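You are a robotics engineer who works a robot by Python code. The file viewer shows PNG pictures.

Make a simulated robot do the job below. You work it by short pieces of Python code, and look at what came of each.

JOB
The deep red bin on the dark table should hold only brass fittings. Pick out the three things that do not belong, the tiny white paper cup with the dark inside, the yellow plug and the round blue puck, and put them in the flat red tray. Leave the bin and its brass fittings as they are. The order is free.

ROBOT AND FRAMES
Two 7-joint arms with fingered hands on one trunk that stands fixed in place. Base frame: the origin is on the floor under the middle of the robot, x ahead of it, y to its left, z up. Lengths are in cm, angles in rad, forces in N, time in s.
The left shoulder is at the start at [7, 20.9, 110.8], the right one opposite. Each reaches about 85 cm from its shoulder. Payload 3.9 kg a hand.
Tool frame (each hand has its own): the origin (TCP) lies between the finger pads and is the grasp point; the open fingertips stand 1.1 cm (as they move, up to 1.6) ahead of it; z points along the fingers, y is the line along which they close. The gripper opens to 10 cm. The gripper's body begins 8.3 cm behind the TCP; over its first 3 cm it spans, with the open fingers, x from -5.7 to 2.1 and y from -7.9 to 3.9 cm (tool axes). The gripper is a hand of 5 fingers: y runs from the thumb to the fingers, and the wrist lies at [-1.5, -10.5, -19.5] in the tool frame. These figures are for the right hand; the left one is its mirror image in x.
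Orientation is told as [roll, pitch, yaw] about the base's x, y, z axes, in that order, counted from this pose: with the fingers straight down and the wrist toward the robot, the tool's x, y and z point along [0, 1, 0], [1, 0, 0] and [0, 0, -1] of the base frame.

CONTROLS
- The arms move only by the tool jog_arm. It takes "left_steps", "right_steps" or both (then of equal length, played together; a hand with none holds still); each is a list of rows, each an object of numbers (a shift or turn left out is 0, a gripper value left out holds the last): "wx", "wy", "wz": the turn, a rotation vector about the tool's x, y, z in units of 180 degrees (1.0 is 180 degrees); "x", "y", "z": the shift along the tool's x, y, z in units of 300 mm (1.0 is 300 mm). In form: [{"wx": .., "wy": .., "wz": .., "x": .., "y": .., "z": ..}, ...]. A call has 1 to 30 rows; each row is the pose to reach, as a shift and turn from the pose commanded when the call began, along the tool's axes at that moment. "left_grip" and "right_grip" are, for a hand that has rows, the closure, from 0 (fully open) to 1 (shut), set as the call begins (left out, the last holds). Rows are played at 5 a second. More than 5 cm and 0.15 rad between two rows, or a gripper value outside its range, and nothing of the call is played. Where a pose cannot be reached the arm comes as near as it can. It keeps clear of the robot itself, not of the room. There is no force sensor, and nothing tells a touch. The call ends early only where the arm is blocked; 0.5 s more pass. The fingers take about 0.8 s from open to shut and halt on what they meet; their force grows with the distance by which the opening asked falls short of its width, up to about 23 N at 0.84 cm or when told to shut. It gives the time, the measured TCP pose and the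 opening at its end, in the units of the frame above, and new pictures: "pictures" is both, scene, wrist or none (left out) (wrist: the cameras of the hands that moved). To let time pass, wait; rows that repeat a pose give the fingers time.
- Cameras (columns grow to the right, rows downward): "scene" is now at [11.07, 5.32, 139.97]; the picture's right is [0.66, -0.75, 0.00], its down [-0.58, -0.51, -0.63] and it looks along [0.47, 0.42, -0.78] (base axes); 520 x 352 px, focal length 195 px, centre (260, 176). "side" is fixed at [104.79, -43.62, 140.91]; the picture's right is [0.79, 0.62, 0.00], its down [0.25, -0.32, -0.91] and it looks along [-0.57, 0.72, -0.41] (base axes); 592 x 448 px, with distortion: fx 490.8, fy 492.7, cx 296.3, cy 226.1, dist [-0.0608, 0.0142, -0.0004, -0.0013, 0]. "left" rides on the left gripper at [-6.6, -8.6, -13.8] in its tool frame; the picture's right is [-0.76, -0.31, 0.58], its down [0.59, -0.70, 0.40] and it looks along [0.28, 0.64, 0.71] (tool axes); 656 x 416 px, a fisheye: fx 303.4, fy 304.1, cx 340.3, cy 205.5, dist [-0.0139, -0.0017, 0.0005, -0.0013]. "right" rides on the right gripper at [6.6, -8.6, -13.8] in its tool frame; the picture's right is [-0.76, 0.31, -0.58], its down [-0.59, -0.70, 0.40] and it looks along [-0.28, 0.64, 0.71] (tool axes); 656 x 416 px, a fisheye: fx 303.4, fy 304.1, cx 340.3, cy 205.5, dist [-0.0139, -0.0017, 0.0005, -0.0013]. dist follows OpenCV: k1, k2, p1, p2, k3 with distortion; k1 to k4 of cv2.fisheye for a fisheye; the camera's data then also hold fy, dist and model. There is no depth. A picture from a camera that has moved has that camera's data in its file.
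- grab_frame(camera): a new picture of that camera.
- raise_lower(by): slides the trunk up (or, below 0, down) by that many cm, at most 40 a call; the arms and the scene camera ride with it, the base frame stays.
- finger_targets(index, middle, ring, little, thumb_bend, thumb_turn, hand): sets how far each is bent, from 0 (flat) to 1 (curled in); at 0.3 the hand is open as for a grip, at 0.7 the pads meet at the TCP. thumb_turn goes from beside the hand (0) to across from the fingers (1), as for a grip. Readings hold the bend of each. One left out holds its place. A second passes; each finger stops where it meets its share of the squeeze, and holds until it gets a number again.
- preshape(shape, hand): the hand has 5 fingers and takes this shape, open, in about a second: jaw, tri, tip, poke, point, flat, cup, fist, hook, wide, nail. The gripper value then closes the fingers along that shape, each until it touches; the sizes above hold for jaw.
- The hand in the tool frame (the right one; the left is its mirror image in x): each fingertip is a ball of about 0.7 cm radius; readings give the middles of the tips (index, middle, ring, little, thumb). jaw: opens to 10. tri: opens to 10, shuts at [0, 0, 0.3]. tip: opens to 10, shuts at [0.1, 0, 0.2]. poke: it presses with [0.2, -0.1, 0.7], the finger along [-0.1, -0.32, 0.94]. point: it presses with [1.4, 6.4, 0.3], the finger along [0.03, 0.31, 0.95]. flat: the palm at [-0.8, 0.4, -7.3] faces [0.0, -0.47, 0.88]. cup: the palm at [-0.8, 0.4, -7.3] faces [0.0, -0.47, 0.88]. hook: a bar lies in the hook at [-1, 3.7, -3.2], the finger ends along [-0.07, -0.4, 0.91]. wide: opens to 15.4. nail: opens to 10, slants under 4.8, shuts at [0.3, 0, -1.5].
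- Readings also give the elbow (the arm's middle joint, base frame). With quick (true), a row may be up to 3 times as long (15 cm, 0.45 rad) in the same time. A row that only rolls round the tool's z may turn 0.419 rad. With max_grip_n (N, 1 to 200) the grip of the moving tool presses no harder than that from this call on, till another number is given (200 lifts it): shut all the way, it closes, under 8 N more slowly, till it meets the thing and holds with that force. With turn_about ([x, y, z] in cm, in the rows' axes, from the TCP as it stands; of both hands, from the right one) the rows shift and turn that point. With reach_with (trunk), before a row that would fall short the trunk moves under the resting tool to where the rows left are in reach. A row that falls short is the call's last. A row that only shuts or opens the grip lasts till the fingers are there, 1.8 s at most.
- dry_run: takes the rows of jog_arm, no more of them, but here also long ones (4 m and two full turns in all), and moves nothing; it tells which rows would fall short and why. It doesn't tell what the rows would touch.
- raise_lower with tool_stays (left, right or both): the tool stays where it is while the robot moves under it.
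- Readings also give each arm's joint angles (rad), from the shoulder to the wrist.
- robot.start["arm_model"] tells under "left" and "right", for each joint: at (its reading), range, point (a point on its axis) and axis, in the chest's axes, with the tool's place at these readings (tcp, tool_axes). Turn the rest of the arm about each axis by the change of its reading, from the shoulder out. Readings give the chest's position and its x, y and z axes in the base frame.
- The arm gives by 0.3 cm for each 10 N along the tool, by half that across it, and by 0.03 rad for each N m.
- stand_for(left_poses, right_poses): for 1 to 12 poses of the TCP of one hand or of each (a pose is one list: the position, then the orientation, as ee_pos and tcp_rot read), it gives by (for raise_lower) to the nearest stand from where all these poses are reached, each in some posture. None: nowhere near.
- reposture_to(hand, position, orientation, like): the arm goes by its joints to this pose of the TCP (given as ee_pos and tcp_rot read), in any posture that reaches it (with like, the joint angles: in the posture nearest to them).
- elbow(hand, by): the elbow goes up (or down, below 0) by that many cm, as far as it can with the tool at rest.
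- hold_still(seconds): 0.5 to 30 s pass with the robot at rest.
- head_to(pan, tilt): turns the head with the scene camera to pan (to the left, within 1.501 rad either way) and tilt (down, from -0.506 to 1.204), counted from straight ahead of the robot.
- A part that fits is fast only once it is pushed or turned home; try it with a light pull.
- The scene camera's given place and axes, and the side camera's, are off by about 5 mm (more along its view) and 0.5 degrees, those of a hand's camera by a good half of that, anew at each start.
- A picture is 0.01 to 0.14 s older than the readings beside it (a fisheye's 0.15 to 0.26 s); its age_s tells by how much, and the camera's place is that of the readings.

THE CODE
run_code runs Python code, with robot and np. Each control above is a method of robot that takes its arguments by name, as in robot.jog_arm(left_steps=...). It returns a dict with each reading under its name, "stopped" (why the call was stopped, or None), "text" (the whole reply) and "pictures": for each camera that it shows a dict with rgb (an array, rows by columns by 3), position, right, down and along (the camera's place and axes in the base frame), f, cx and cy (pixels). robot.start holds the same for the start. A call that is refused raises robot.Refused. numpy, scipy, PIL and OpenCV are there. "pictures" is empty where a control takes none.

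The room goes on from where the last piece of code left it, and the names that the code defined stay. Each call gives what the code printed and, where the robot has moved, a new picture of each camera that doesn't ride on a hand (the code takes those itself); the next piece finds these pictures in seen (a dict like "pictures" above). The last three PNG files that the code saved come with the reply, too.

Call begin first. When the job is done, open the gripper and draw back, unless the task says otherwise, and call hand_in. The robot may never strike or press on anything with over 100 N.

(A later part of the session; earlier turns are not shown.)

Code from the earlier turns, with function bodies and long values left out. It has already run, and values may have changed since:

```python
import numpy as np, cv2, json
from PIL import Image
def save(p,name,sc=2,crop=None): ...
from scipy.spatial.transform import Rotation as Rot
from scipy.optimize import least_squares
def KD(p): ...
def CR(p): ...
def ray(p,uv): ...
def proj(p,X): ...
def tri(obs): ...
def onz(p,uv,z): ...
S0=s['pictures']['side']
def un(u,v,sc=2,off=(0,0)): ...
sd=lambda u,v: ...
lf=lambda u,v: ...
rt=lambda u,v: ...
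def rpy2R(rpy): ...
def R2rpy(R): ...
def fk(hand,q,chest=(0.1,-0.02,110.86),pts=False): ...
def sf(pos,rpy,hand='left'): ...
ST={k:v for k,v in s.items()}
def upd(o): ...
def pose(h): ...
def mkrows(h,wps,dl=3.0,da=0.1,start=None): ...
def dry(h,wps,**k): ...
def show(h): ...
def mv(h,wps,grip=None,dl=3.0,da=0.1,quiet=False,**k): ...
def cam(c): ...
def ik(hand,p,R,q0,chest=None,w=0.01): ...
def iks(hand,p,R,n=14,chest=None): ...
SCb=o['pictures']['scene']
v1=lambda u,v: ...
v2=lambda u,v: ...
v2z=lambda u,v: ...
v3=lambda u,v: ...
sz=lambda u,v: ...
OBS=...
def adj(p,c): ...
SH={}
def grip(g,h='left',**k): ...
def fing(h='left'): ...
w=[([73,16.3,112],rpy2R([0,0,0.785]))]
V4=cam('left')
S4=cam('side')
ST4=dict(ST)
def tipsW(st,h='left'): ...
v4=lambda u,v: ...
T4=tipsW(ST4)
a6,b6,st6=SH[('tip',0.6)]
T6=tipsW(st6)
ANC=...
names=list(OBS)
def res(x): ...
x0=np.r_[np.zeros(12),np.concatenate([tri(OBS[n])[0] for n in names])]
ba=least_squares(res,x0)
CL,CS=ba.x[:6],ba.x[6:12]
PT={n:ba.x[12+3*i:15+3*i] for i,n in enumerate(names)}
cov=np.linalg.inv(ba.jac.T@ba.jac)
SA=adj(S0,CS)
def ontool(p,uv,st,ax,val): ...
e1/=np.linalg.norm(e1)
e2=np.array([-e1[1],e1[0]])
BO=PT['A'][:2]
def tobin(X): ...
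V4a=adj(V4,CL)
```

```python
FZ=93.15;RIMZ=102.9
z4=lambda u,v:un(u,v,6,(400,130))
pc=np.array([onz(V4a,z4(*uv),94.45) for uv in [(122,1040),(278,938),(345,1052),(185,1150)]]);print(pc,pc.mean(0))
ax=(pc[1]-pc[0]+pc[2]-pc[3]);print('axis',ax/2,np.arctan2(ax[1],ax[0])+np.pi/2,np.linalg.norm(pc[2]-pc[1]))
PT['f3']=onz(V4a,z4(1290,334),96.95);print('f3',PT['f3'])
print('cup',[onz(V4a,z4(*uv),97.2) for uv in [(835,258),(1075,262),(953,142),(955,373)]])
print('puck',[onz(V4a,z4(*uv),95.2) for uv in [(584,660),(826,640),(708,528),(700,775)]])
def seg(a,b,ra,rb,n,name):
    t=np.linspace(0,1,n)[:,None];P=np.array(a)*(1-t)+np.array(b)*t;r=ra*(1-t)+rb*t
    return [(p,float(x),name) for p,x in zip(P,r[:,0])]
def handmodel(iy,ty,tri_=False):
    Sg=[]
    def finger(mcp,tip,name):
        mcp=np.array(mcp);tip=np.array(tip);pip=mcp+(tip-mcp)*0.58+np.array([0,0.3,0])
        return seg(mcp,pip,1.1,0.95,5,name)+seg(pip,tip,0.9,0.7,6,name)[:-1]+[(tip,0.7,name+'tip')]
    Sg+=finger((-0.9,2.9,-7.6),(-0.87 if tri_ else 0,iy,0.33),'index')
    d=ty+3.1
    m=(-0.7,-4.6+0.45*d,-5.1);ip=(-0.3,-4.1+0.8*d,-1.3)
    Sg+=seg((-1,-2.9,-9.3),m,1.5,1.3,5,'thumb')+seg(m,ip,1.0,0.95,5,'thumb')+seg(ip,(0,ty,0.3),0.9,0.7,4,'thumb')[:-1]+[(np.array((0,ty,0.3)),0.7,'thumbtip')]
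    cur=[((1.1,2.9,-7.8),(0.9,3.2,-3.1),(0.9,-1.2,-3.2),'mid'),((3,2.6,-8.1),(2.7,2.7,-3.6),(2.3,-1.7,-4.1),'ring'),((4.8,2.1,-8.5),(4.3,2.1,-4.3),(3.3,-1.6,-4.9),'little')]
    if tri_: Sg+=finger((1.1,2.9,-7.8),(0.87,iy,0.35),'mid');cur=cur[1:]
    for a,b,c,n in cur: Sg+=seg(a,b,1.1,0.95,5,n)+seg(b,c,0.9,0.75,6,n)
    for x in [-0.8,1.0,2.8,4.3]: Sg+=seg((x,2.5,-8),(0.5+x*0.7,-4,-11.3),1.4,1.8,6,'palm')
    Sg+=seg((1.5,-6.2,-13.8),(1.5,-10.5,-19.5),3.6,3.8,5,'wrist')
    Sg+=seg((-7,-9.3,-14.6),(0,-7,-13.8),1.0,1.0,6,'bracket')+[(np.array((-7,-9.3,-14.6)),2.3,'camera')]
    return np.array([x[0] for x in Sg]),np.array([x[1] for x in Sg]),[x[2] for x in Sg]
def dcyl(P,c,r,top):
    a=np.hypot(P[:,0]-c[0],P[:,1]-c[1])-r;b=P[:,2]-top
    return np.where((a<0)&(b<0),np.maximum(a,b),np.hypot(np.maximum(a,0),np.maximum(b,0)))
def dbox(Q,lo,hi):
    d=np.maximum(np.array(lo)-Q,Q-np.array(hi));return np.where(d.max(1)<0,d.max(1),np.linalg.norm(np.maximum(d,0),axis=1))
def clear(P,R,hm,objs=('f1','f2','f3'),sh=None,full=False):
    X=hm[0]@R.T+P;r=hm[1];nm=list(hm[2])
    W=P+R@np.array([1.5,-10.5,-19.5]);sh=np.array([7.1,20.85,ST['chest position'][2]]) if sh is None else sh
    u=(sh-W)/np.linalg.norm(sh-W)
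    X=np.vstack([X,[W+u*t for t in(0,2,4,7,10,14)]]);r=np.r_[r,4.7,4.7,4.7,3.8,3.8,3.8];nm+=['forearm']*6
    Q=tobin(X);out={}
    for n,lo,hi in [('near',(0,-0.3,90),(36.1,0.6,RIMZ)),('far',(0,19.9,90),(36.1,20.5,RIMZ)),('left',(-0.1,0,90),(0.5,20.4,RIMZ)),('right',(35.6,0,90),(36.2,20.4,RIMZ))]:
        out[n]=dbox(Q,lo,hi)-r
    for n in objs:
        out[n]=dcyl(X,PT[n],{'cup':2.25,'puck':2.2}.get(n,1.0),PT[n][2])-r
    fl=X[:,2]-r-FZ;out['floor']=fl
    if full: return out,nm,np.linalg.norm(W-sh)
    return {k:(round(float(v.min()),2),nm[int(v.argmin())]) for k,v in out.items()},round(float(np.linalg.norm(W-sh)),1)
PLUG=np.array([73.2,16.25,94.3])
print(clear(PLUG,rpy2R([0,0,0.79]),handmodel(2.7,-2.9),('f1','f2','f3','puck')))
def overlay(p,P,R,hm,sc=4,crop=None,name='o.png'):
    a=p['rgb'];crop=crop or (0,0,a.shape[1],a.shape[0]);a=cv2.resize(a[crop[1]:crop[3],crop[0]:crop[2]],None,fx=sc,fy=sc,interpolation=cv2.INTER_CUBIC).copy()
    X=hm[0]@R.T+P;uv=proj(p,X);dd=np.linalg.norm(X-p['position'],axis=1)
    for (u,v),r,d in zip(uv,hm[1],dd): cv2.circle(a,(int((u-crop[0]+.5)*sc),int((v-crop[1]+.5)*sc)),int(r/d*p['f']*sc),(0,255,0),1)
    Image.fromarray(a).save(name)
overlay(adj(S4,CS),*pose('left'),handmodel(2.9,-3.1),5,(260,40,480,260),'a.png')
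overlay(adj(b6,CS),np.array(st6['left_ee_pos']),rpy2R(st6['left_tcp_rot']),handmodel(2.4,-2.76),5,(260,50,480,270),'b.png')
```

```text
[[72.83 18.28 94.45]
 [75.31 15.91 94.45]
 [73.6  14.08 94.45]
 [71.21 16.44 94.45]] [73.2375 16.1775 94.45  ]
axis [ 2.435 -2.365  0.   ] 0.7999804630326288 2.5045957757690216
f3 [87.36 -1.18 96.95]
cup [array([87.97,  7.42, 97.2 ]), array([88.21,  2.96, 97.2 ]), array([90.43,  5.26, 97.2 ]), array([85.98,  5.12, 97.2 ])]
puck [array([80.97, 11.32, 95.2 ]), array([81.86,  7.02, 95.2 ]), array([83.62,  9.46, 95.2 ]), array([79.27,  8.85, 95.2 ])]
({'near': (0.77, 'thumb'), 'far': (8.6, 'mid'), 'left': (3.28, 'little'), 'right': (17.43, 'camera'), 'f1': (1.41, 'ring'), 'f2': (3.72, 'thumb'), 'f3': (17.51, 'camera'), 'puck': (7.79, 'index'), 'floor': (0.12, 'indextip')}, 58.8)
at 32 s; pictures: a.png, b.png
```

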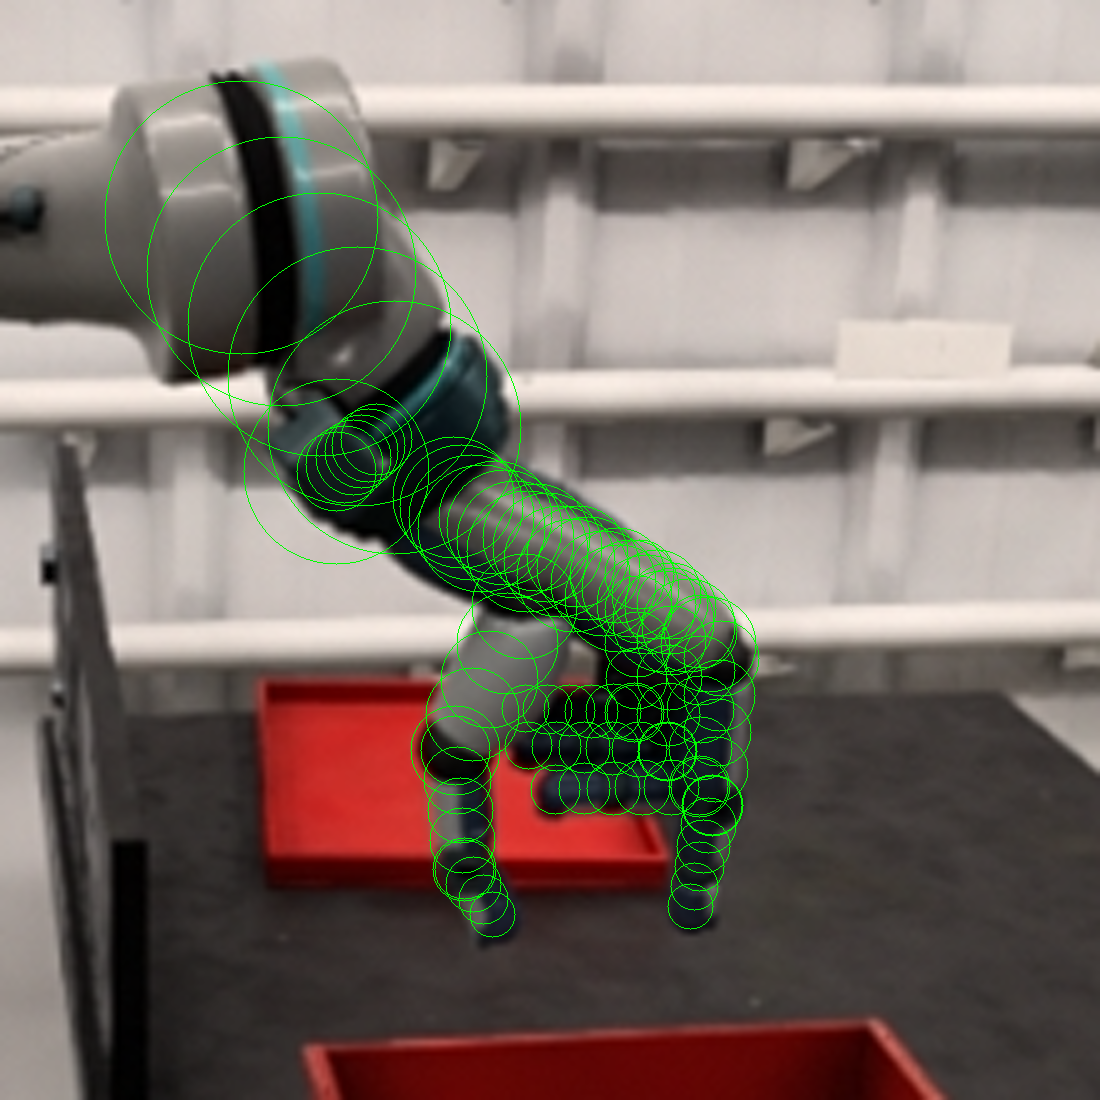

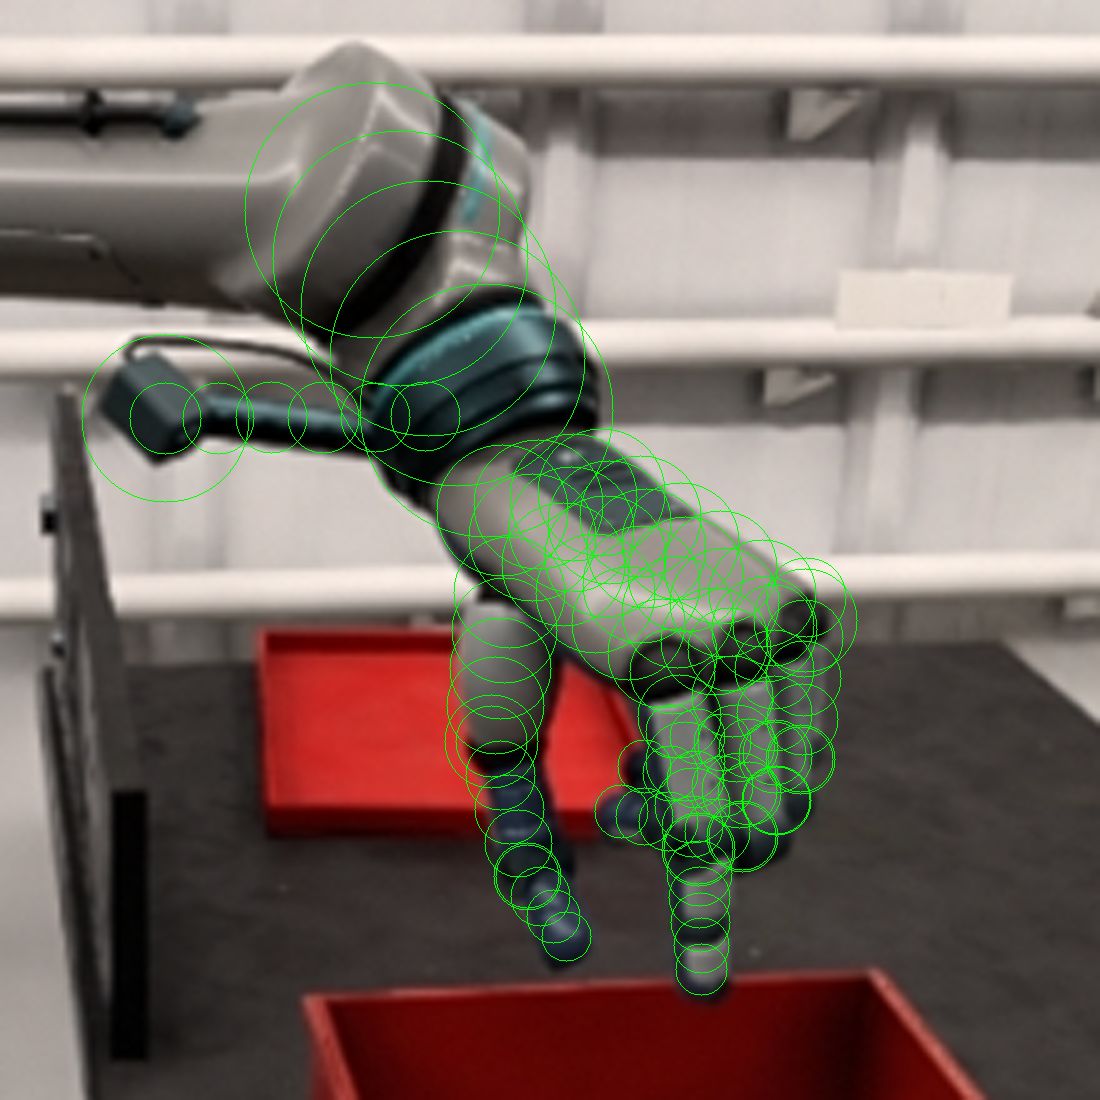

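```python
def Rt(yaw,pitch=0,roll=0):
    # yaw of the pinch line, pitch>0 leans fingers forward, roll>0 puts the wrist toward the little-finger side
    return rpy2R([0,-pitch,yaw])@Rot.from_rotvec([0,-roll,0]).as_matrix()
for ro in [0,-0.08,0.08]:
    for pi_ in [0,-0.04]:
        R=Rt(0.8,pi_,ro);print(ro,pi_,(R@np.array([1.5,-10.5,-19.5])).round(1),clear(np.array([73.3,16.1,94.3]),R,handmodel(2.7,-2.9),('f1','f2')))
RP=Rt(0.8,-0.02,-0.06)
grip(0.57)
mv('left',[([73.3,16.1,108],RP)]);mv('left',[([73.3,16.1,98.5],RP)],dl=1.5);fing()
def marks(p,pts,sc,crop,name,extra=None):
    a=p['rgb'];a=cv2.resize(a[crop[1]:crop[3],crop[0]:crop[2]],None,fx=sc,fy=sc,interpolation=cv2.INTER_CUBIC).copy()
    for X in pts:
        u,v=proj(p,X)[0];cv2.drawMarker(a,(int((u-crop[0]+.5)*sc),int((v-crop[1]+.5)*sc)),(0,255,0),cv2.MARKER_CROSS,9,1)
    Image.fromarray(a).save(name)
def look(pts=(),lc=(220,120,620,416),scr=(290,200,560,430),ls=3,ss=4):
    global LV,SV
    LV=adj(cam('left'),CL);SV=adj(cam('side'),CS);T=tipsW(ST)
    pp=[T[0],T[4]]+list(pts)
    marks(LV,pp,ls,lc,'a.png');marks(SV,pp,ss,scr,'b.png')
look(list(pc)+[PT['f1'],PT['f2']])
```

```text
0 0 [-8.4 -6.5 19.5] ({'near': (0.75, 'thumb'), 'far': (8.65, 'mid'), 'left': (3.43, 'little'), 'right': (17.18, 'camera'), 'f1': (1.55, 'ring'), 'f2': (3.56, 'thumb'), 'floor': (0.12, 'indextip')}, 59.0)
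0 -0.04 [-7.8 -5.9 19.9] ({'near': (0.95, 'thumb'), 'far': (8.44, 'index'), 'left': (3.42, 'little'), 'right': (17.26, 'camera'), 'f1': (1.41, 'ring'), 'f2': (3.51, 'thumb'), 'floor': (0.01, 'indextip')}, 59.4)
-0.08 0 [-7.3 -7.6 19.6] ({'near': (0.76, 'thumb'), 'far': (8.64, 'mid'), 'left': (4.13, 'little'), 'right': (15.9, 'camera'), 'f1': (1.81, 'ring'), 'f2': (3.37, 'thumb'), 'floor': (0.12, 'indextip')}, 60.3)
-0.08 -0.04 [-6.7 -7.  20. ] ({'near': (0.96, 'thumb'), 'far': (8.43, 'index'), 'left': (4.12, 'little'), 'right': (15.98, 'camera'), 'f1': (1.67, 'ring'), 'f2': (3.32, 'thumb'), 'floor': (0.01, 'indextip')}, 60.7)
0.08 0 [-9.5 -5.4 19.3] ({'near': (0.73, 'thumb'), 'far': (8.65, 'mid'), 'left': (2.77, 'little'), 'right': (18.46, 'camera'), 'f1': (1.3, 'ring'), 'f2': (3.62, 'thumbtip'), 'floor': (0.12, 'indextip')}, 57.7)
0.08 -0.04 [-9.  -4.8 19.7] ({'near': (0.94, 'thumb'), 'far': (8.46, 'index'), 'left': (2.76, 'little'), 'right': (18.55, 'camera'), 'f1': (1.17, 'ring'), 'f2': (3.63, 'thumbtip'), 'floor': (0.01, 'indextip')}, 58.1)
left [73.45, 16.02, 108.1] [0.064, 0.019, 0.805] open 3.79 q [2.012, -0.18, 0.091, 0.295, -0.047, -1.693, 1.503] elb [34.14, 15.38, 120.46] chest [0.0, -0.0, 110.84] t 36.3
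left [73.23, 16.35, 98.27] [0.062, 0.019, 0.795] open 3.79 q [2.087, -0.175, 0.082, 0.724, -0.236, -1.302, 1.539] elb [33.14, 15.25, 122.42] chest [-0.04, 0.01, 111.0] t 38.0
tip 3.79 [0.51, 0.91, 0.93, 0.96, 0.53, 1.0] [[-0.01, 2.81, 0.47], [0.88, -1.2, -3.22], [2.44, -1.73, -4.04], [3.41, -1.57, -4.81], [0.02, -2.94, 0.3]]
at 38 s; pictures: scene, side, a.png, b.png
```

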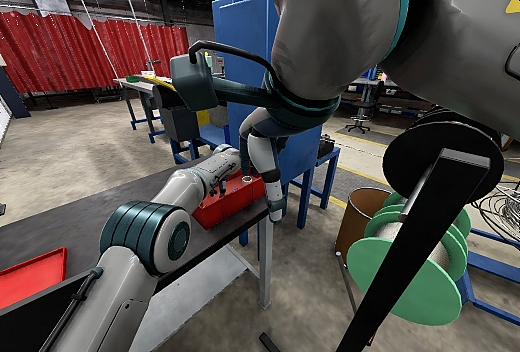

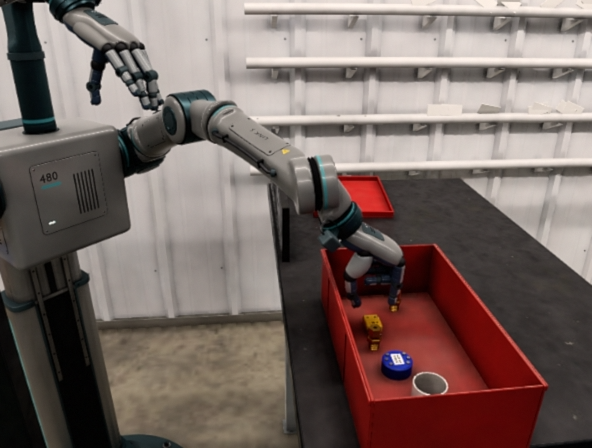

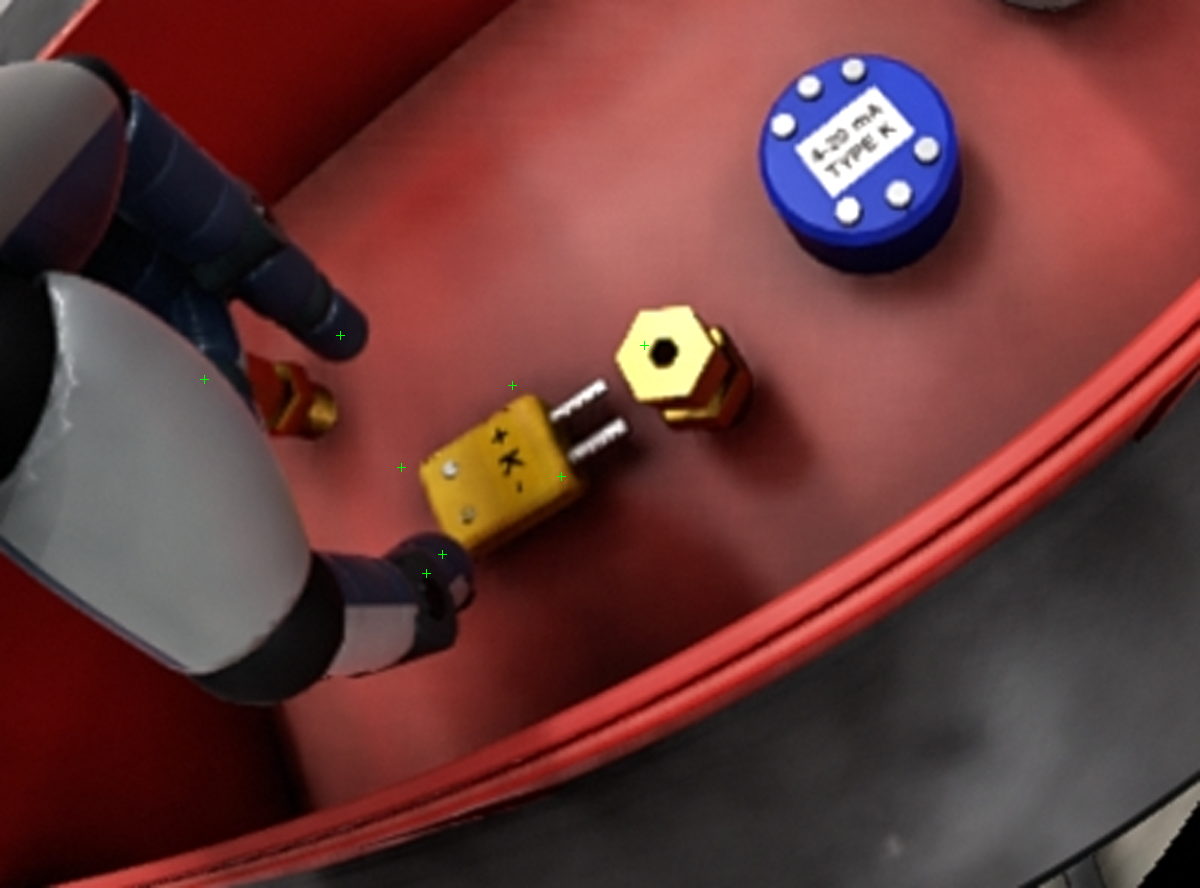

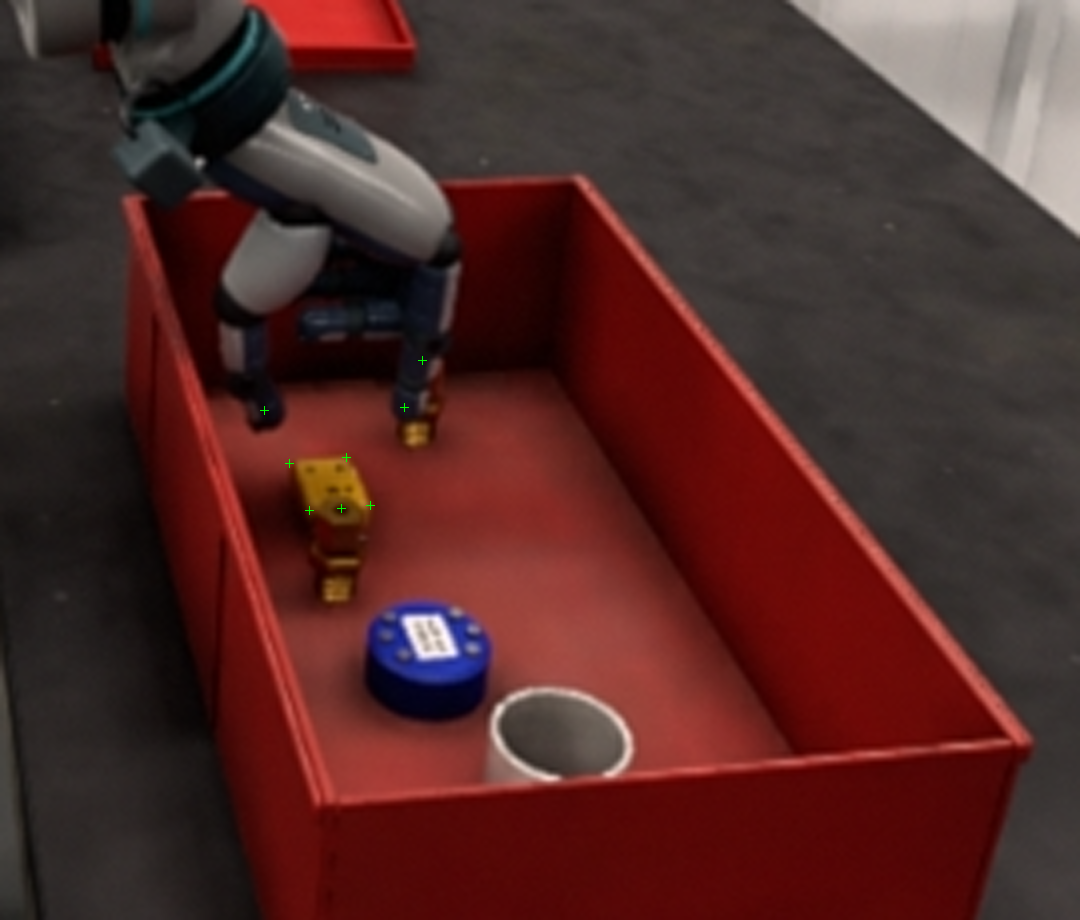

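```python
V5=cam('left');print(V5['position'],LV['position'],pose('left')[0]+pose('left')[1]@np.array([-6.6,-8.6,-13.8]))
v5=lambda u,v:(V5,un(u,v,3,(220,120)))
for n,uv in dict(puck=(854,141),f2=(663,352),K=(511,464),s1=(449,469),s2=(467,515)).items(): OBS[n].append(v5(*uv))
T5=tipsW(ST)
ANC+=[(S0,T5[4],un(265,410,4,(290,200))),(S0,T5[0],un(409,403,4,(290,200)))]
def doBA():
    global CL,CS,PT,names,ba
    names=list(OBS)
    x0=np.r_[np.zeros(12),np.concatenate([tri(OBS[n])[0] for n in names])]
    ba=least_squares(res,x0);CL,CS=ba.x[:6],ba.x[6:12]
    print(CL.round(4),CS.round(4),np.sqrt(np.mean(ba.fun**2)))
    for i,n in enumerate(names):
        PT[n]=ba.x[12+3*i:15+3*i]
        print(n,PT[n].round(2),[ (proj(adj(p,CS if p is S0 else CL),PT[n])[0]-uv).round(1).tolist() for p,uv in OBS[n]])
    print([(proj(adj(p,CS if p is S0 else CL),X)[0]-uv).round(1).tolist() for p,X,uv in ANC])
doBA()
o=upd(robot.hold_still(seconds=0.5));show('left')
```

```text
[ 72.75   4.97 111.94] [ 72.98221932   4.97693151 111.807434  ] [ 72.69928578   5.18136009 111.79552495]
[-0.1452 -0.4012  0.2802 -0.0161  0.0088 -0.0081] [ 0.3531  0.299  -0.4048 -0.0015 -0.0068 -0.0042] 0.8511300158836547
cup [88.29  5.25 97.  ] [[-0.4, -1.2], [0.5, -0.4], [0.6, 0.3], [-0.2, -0.0], [0.1, 1.5], [0.0, 0.2]]
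puck [81.54  9.22 94.94] [[0.1, -0.8], [0.0, 0.2], [1.2, 0.3], [-0.6, 0.1], [0.4, 1.3], [0.1, 1.2], [-0.6, -1.3]]
f2 [76.22 11.8  96.67] [[0.0, -0.7], [0.5, 0.1], [1.3, -0.5], [-0.2, 0.2], [0.5, 1.2], [0.4, -0.2], [-1.1, -0.3]]
f1 [73.43 23.25 96.79] [[-0.3, -0.3], [-0.2, -0.7], [-0.6, -0.1], [0.4, 1.0], [0.5, 0.0]]
f3 [87.65 -1.27 96.74] [[-0.2, -2.2], [0.9, 2.0], [-0.2, 0.4], [0.2, -0.4]]
K [73.62 15.8  94.15] [[0.0, -0.5], [-0.3, 0.5], [1.8, -0.6], [-1.0, 0.9], [0.6, -0.5], [-1.4, -0.2]]
s1 [73.07 17.39 94.04] [[-0.2, -0.4], [0.3, 0.9], [0.8, -0.4], [-0.9, 0.7]]
s2 [72.18 16.56 94.02] [[0.1, -0.3], [0.3, 1.0], [0.7, -0.3], [-1.0, 0.5]]
A [ 61.28  18.22 102.9 ] [[0.1, -1.2], [0.2, 0.1], [-1.3, 0.2], [1.0, 0.4]]
B [ 75.92  32.44 102.72] [[-0.2, -0.2], [0.0, 0.9], [-0.3, -0.8]]
C [101.17   6.74 102.62] [[0.4, -0.4], [-0.3, 0.3], [-0.2, -0.5], [0.7, -0.1], [-0.1, 0.5]]
D [ 86.59  -7.72 102.6 ] [[-0.6, 0.2], [-0.1, -0.9], [-0.9, -1.5], [0.6, 1.7]]
Cf [100.81   6.49  92.85] [[-0.2, -0.7], [0.5, 1.0], [0.3, -0.0], [-0.1, -0.5]]
Bf [75.87 31.88 92.95] [[-0.3, -0.4], [-0.6, 0.3]]
[[-0.9, -0.6], [-0.1, -1.0], [1.0, 2.5], [1.0, 5.1], [-0.1, 1.7], [1.3, -0.2], [0.1, -1.0], [-1.2, -0.1]]
left [73.23, 16.33, 98.29] [0.062, 0.019, 0.795] open 3.79 q [2.087, -0.175, 0.082, 0.724, -0.236, -1.302, 1.539] elb [33.14, 15.25, 122.42] chest [-0.04, 0.0, 111.0] t 38.5
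at 38 s; pictures: scene, side
```

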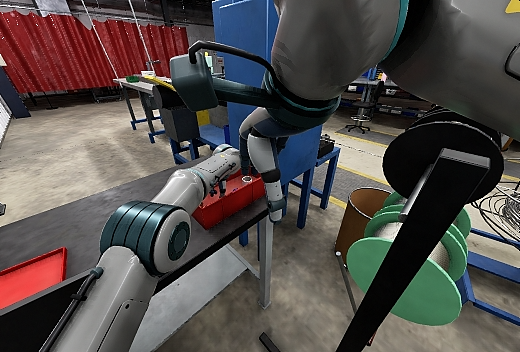

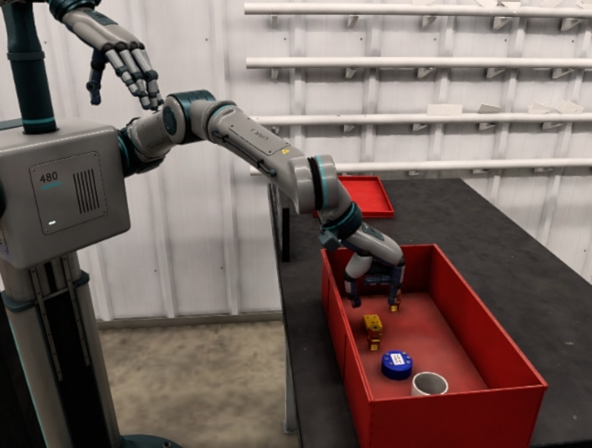

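```python
CMD={'left':pose('left'),'right':pose('right')}
def mv(h,wps,grip=None,dl=3.0,da=0.1,quiet=False,blend=0.25,**k):
    rows=mkrows(h,wps,dl,da,start=CMD[h])
    assert len(rows)<=30,len(rows)
    a={h+'_steps':rows}
    if grip is not None: a[h+'_grip']=grip
    o=upd(robot.jog_arm(**a,**k))
    Rl=CMD[h][1]
    for p,R in wps: Rl=Rl if R is None else R
    pl=np.array(wps[-1][0],float);pm,Rm=pose(h);e=pm-pl;er=Rot.from_matrix(Rm@Rl.T).as_rotvec()
    if o['stopped']: print('STOPPED',o['stopped']);CMD[h]=(pm,Rm)
    else: CMD[h]=(pl+blend*e,Rot.from_rotvec(blend*er).as_matrix()@Rl)
    if not quiet: show(h);print('  err',e.round(2),er.round(3))
    return o
def dry(h,wps,**k):
    return robot.dry_run(**{h+'_steps':mkrows(h,wps,start=CMD[h],**k)})['text'].split('\n')[0]
mv('left',[([73.35,16.1,95.3],RP)],dl=0.8);fing()
look([],lc=(280,180,460,330),scr=(335,275,425,365),ls=7,ss=10)
```

```text
left [73.34, 16.02, 95.42] [0.06, 0.023, 0.8] open 3.79 q [2.053, -0.188, 0.063, 0.745, -0.251, -1.246, 1.562] elb [33.29, 15.06, 121.14] chest [-0.04, 0.0, 111.0] t 39.7
  err [-0.01 -0.08  0.12] [-0.002  0.002  0.   ]
tip 3.79 [0.51, 0.91, 0.93, 0.96, 0.53, 1.0] [[-0.01, 2.81, 0.47], [0.88, -1.2, -3.22], [2.44, -1.73, -4.04], [3.41, -1.57, -4.81], [0.02, -2.94, 0.3]]
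at 40 s; pictures: scene, side, a.png, b.png
```

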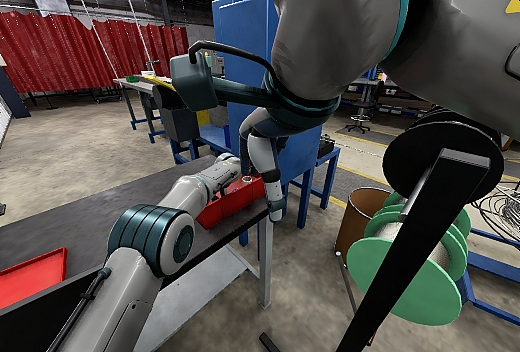

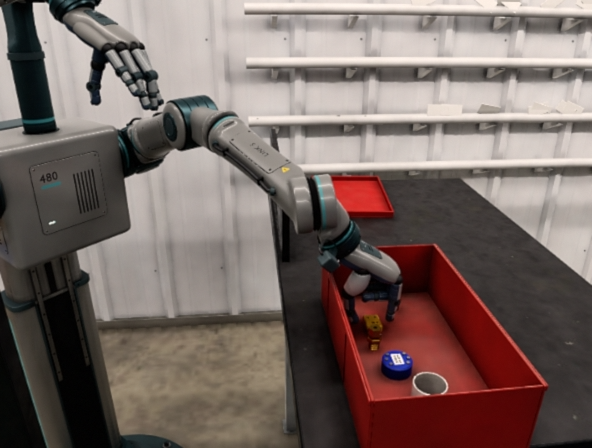

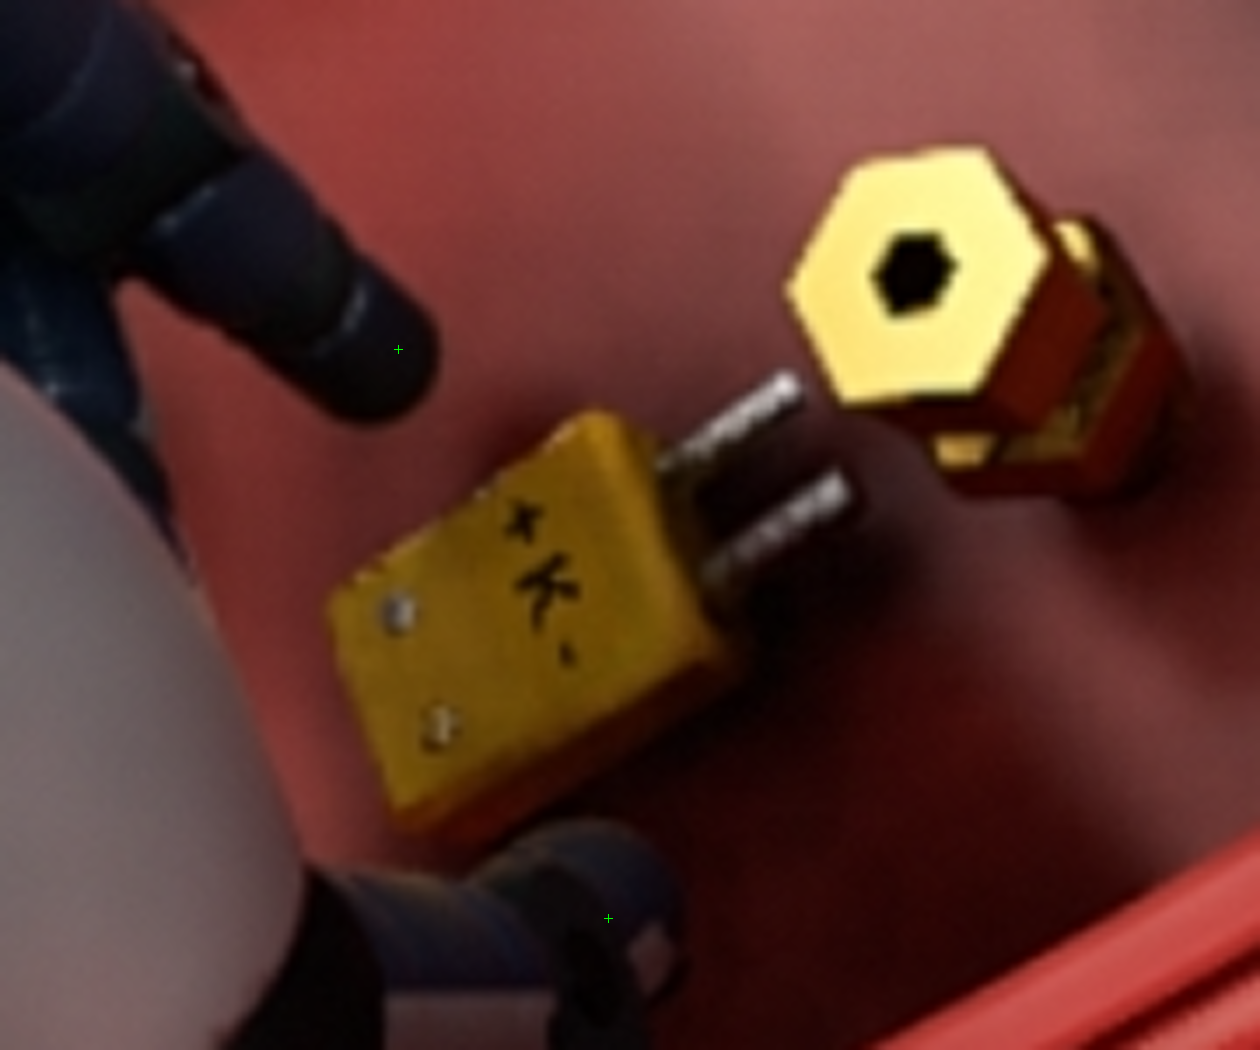

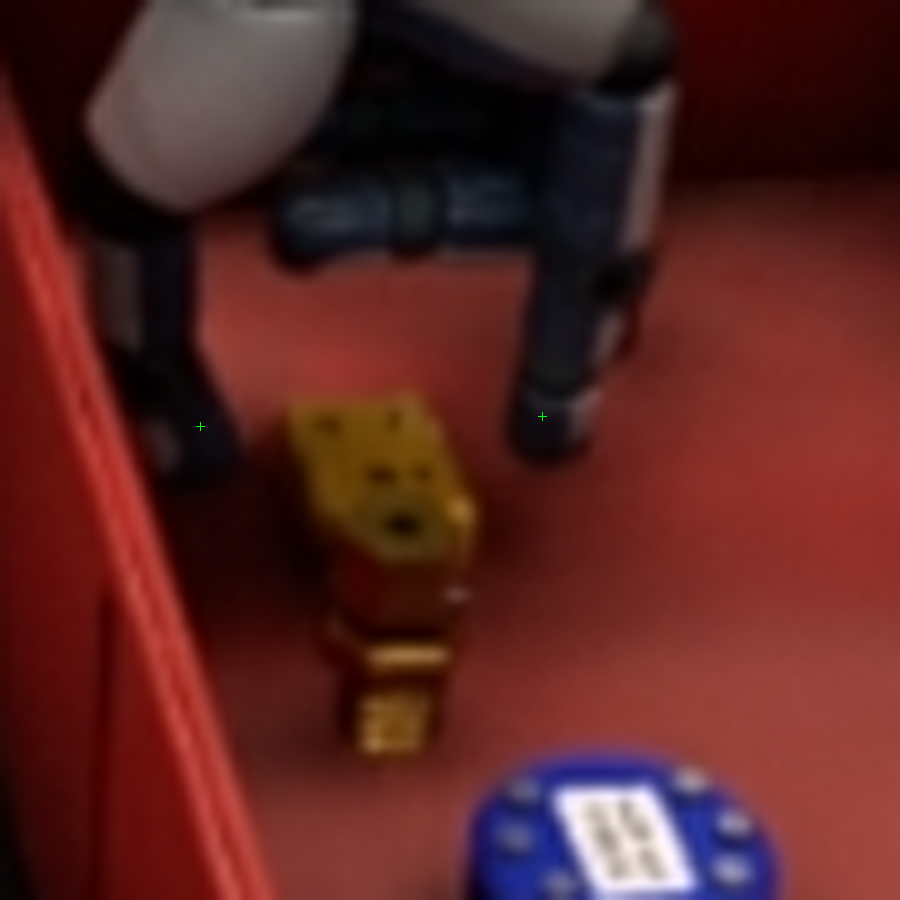

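```python
a_=lambda u,v:(LV,un(u,v,7,(280,180)));b_=lambda u,v:(SV,un(u,v,10,(335,275)))
Z={}
for n,o_ in dict(i=[a_(372,352),b_(549,422)],t=[a_(592,905),b_(197,442)],K=[a_(546,592),b_(381,473)],s1=[a_(398,612),b_(395,421)],s2=[a_(440,727),b_(328,425)],f2=[a_(914,273),b_(402,523)]).items():
    Z[n],e=tri(o_);print(n,Z[n],e)
print(tipsW(ST)[[0,4]].round(2))
mid=(Z['i']+Z['t'])/2; cen=0.72*Z['K']+0.28*(Z['s1']+Z['s2'])/2
print('plug top centre - tip mid',(cen-mid).round(2))
```

```text
i [75.21 18.55 94.55] [[0.9, 0.7], [0.3, -0.4]]
t [71.16 14.29 94.71] [[1.3, 2.2], [0.8, -0.3]]
K [73.52 16.11 94.14] [[1.0, 1.2], [0.5, -0.3]]
s1 [72.96 17.56 94.17] [[1.5, 1.5], [0.6, -0.5]]
s2 [72.1  16.79 94.1 ] [[1.0, 1.2], [0.5, -0.3]]
f2 [76.15 12.04 96.62] [[1.9, 2.1], [0.7, -0.5]]
[[75.28 18.04 94.89]
 [71.26 13.93 95.19]]
plug top centre - tip mid [ 0.06 -0.01 -0.49]
at 40 s; pictures: none, as the robot has not moved
```

```python
RP=Rt(0.8,0.005,-0.06)
p=CMD['left'][0]+[0.05,0,-0.9]
mv('left',[(p,RP)],dl=0.3);fing()
o=grip(1.0,max_grip_n=7);upd(robot.hold_still(seconds=0.6));fing();show('left')
look([],lc=(280,180,460,330),scr=(335,275,425,365),ls=6,ss=9)
```

```text
left [73.55, 15.98, 94.67] [0.058, -0.002, 0.801] open 3.8 q [2.042, -0.206, 0.04, 0.759, -0.272, -1.211, 1.58] elb [33.54, 14.92, 121.11] chest [-0.06, -0.01, 111.01] t 41.0
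  err [ 0.15 -0.1   0.24] [-0.004  0.001  0.001]
tip 3.8 [0.51, 0.91, 0.93, 0.96, 0.53, 1.0] [[-0.01, 2.81, 0.47], [0.88, -1.2, -3.22], [2.44, -1.73, -4.04], [3.41, -1.57, -4.81], [0.02, -2.94, 0.3]]
tip 2.57 [0.64, 1.0, 1.0, 1.0, 0.59, 1.0] [[-0.08, 1.5, 0.33], [0.75, -1.64, -4.59], [2.28, -1.98, -5.16], [3.19, -1.81, -6.25], [0.0, -2.06, 0.28]]
left [73.54, 16.0, 94.65] [0.058, -0.002, 0.801] open 2.57 q [2.042, -0.204, 0.042, 0.759, -0.272, -1.211, 1.58] elb [33.54, 14.92, 121.11] chest [-0.06, 0.0, 111.0] t 43.1
at 43 s; pictures: scene, side, a.png, b.png
```

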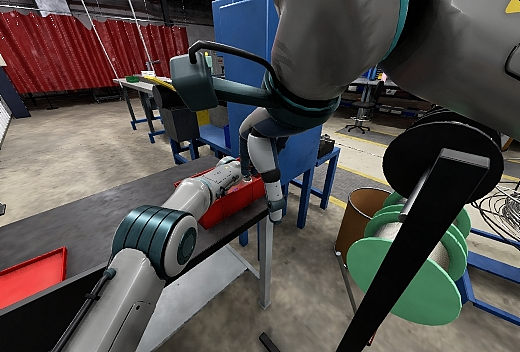

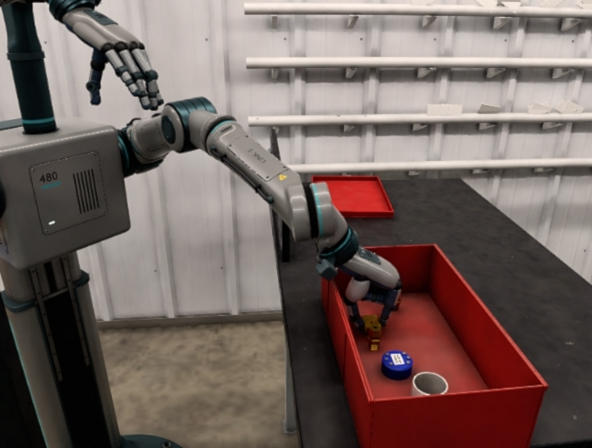

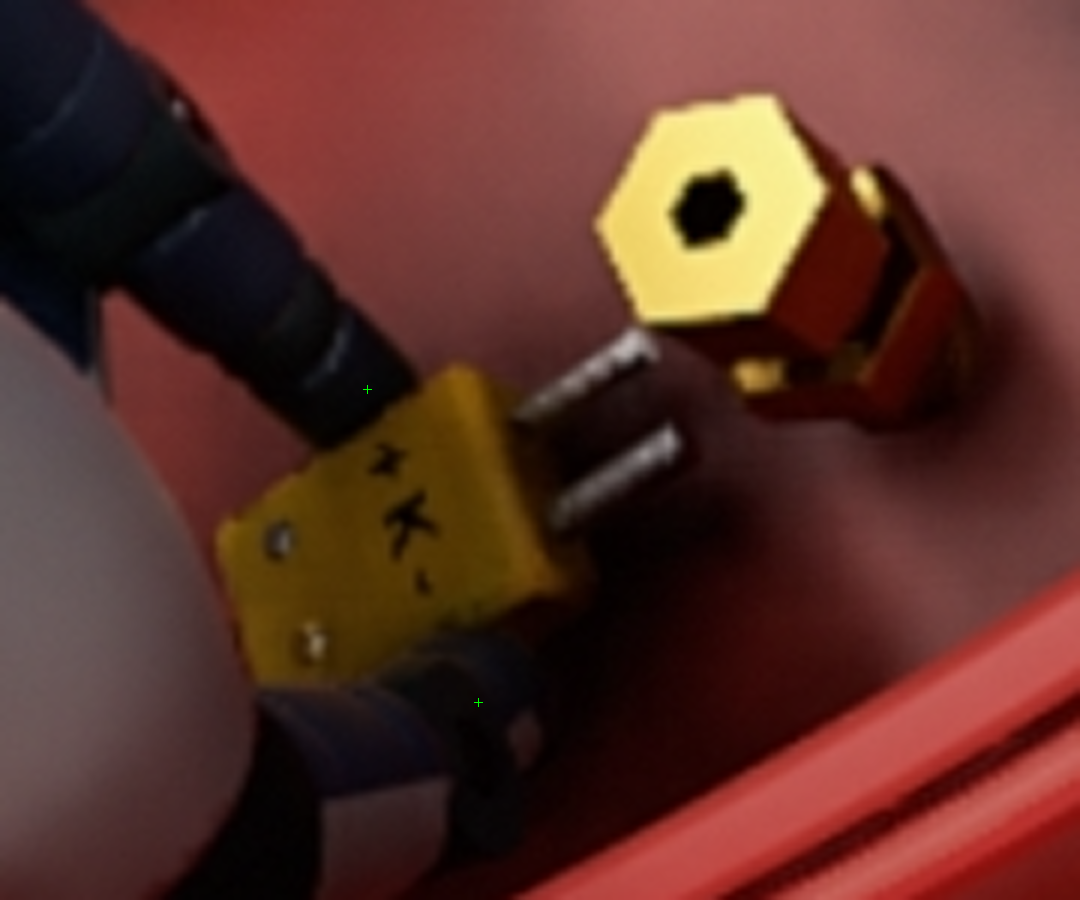

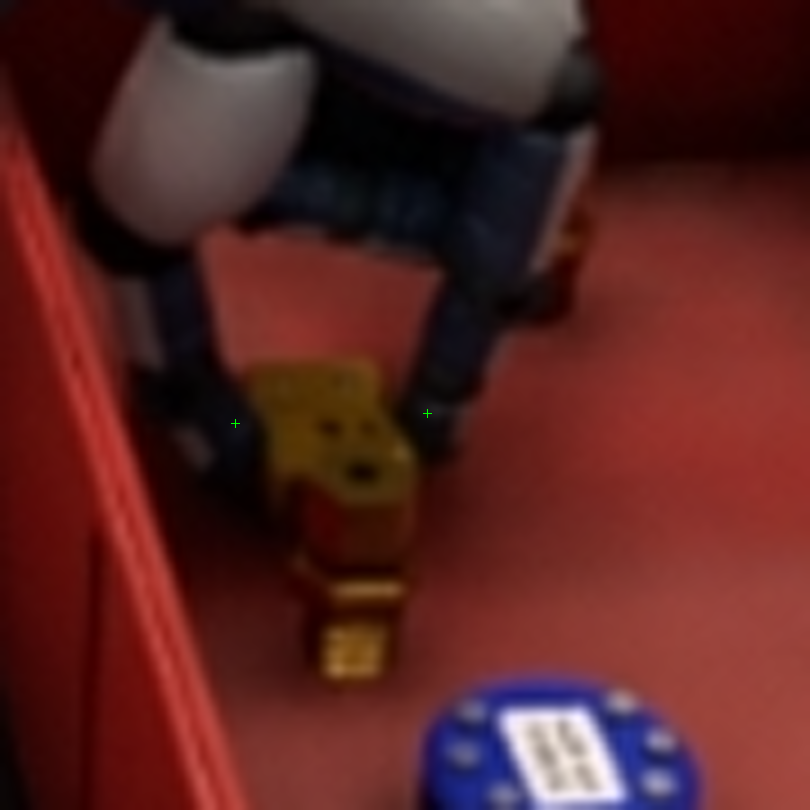

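```python
p=CMD['left'][0].copy()
mv('left',[(p+[0,0.1,2],None),(p+[0,0.3,5],None)],dl=0.7);fing()
look([],lc=(280,150,490,330),scr=(315,245,445,385),ls=5,ss=7)
```

```text
left [73.41, 16.29, 99.6] [0.058, -0.002, 0.801] open 2.56 q [2.101, -0.188, 0.061, 0.717, -0.222, -1.311, 1.545] elb [32.73, 15.41, 122.7] chest [-0.04, 0.0, 111.0] t 45.1
  err [-0.03 -0.07  0.11] [-0.003  0.     0.001]
tip 2.56 [0.64, 1.0, 1.0, 1.0, 0.59, 1.0] [[-0.08, 1.5, 0.33], [0.79, -1.62, -4.9], [2.34, -1.96, -5.51], [3.25, -1.65, -6.11], [0.0, -2.06, 0.28]]
at 45 s; pictures: scene, side, a.png, b.png
```

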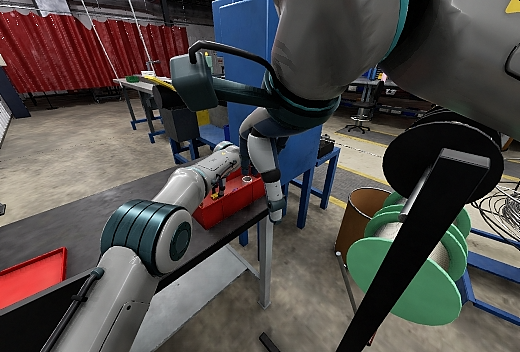

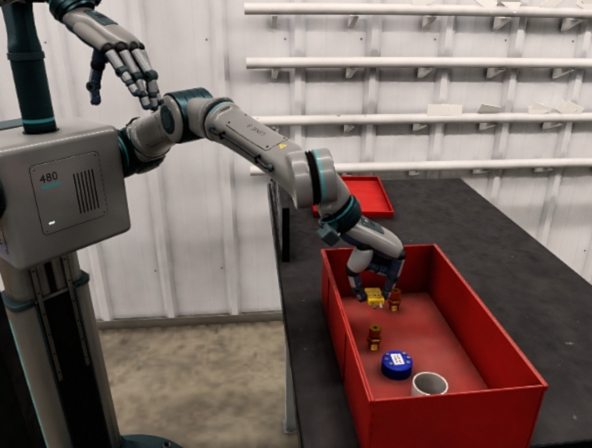

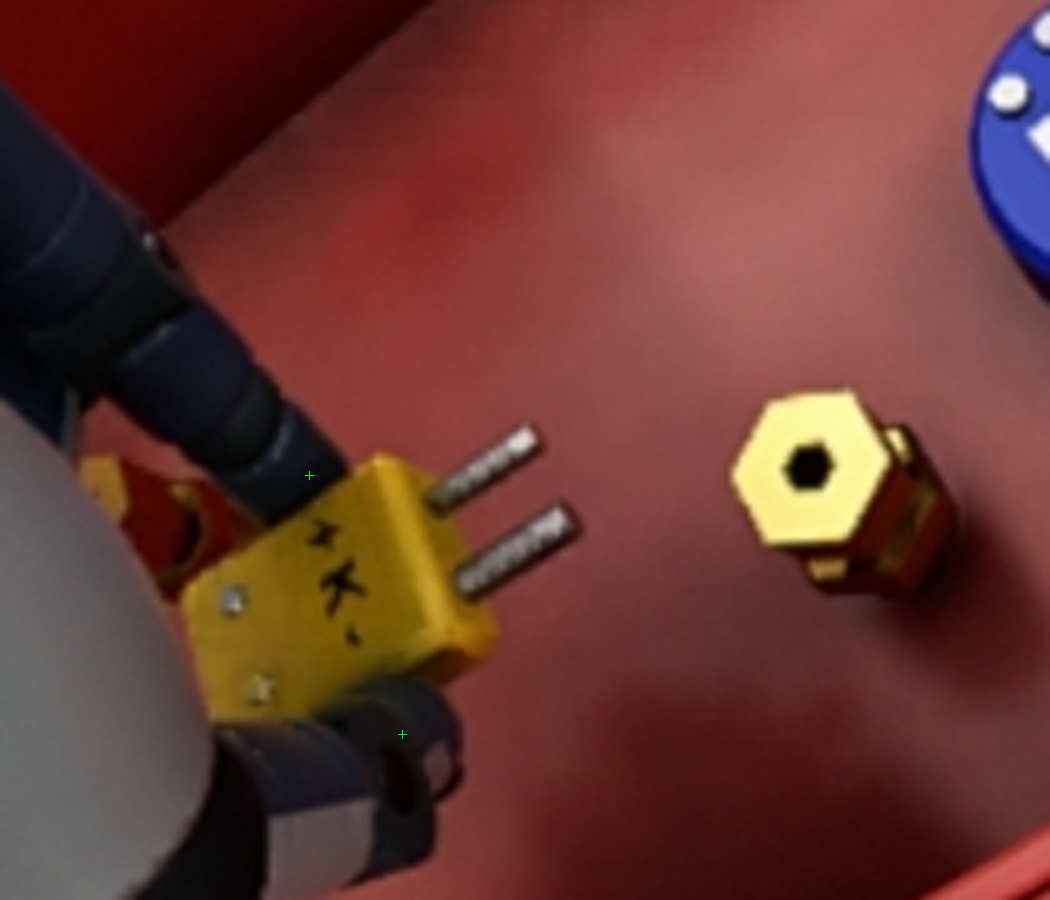

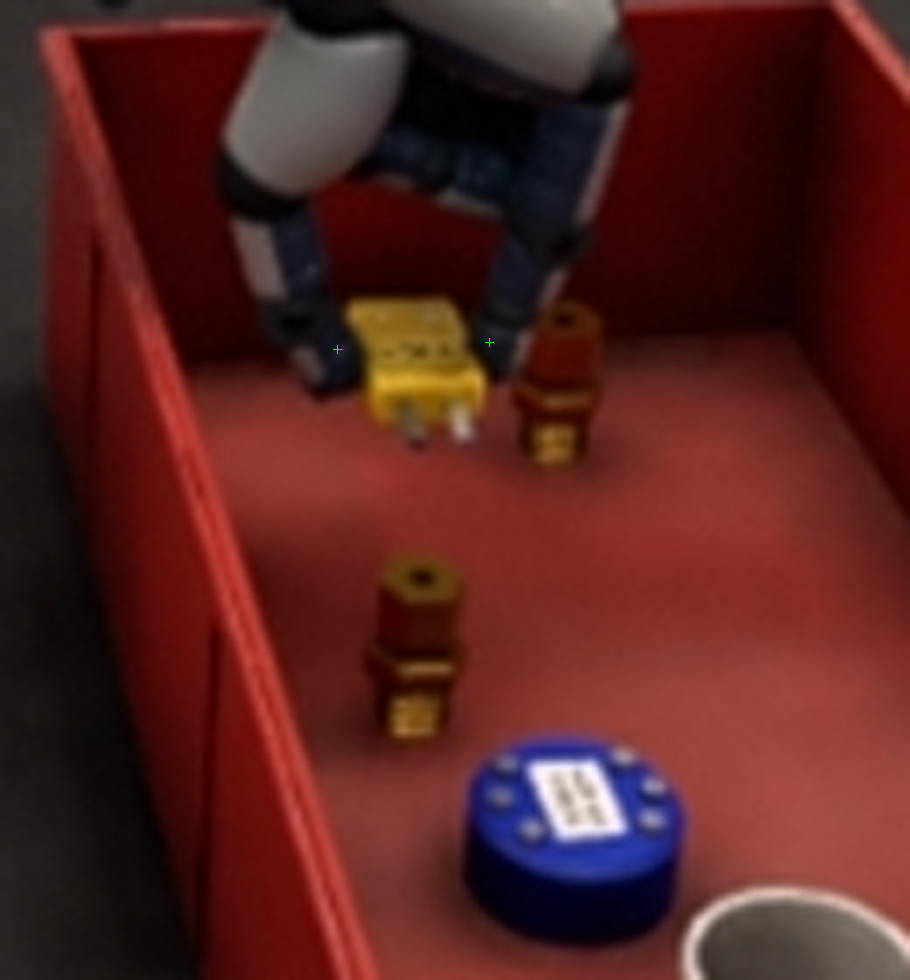

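```python
w=[([72.5,17,110],None),([62,38,111],Rt(0.8,0,-0.06)),([37,69,110],Rt(0.9,0,-0.06))]
print(dry('left',w+[([35,71,95],None)],dl=4))
mv('left',w[:1],dl=1.5)
mv('left',w[1:],dl=2.5);fing()
V6=cam('left');save(V6,'a.png',2)
```

```text
every row is in reach
left [72.58, 16.94, 110.06] [0.058, -0.002, 0.801] open 0.0 q [2.166, -0.162, 0.099, 0.522, -0.101, -1.587, 1.496] elb [32.31, 15.92, 124.44] chest [-0.04, -0.01, 111.0] t 47.2
  err [ 0.08 -0.06  0.06] [-0.002  0.     0.001]
left [37.03, 68.92, 109.91] [0.057, -0.002, 0.898] open 0.0 q [2.965, 0.326, -1.004, 1.503, 0.22, -0.721, 0.0] elb [13.09, 32.6, 136.65] chest [0.14, -0.01, 110.79] t 52.9
  err [ 0.03 -0.08 -0.09] [-0.    -0.004 -0.002]
tip 0.0 [0.72, 0.97, 0.98, 1.0, 0.7, 1.0] [[-0.34, 0.19, -0.02], [0.86, -1.32, -4.21], [2.33, -1.78, -4.8], [3.29, -1.65, -5.62], [0.0, -0.78, 0.27]]
at 53 s; pictures: scene, side, a.png
```

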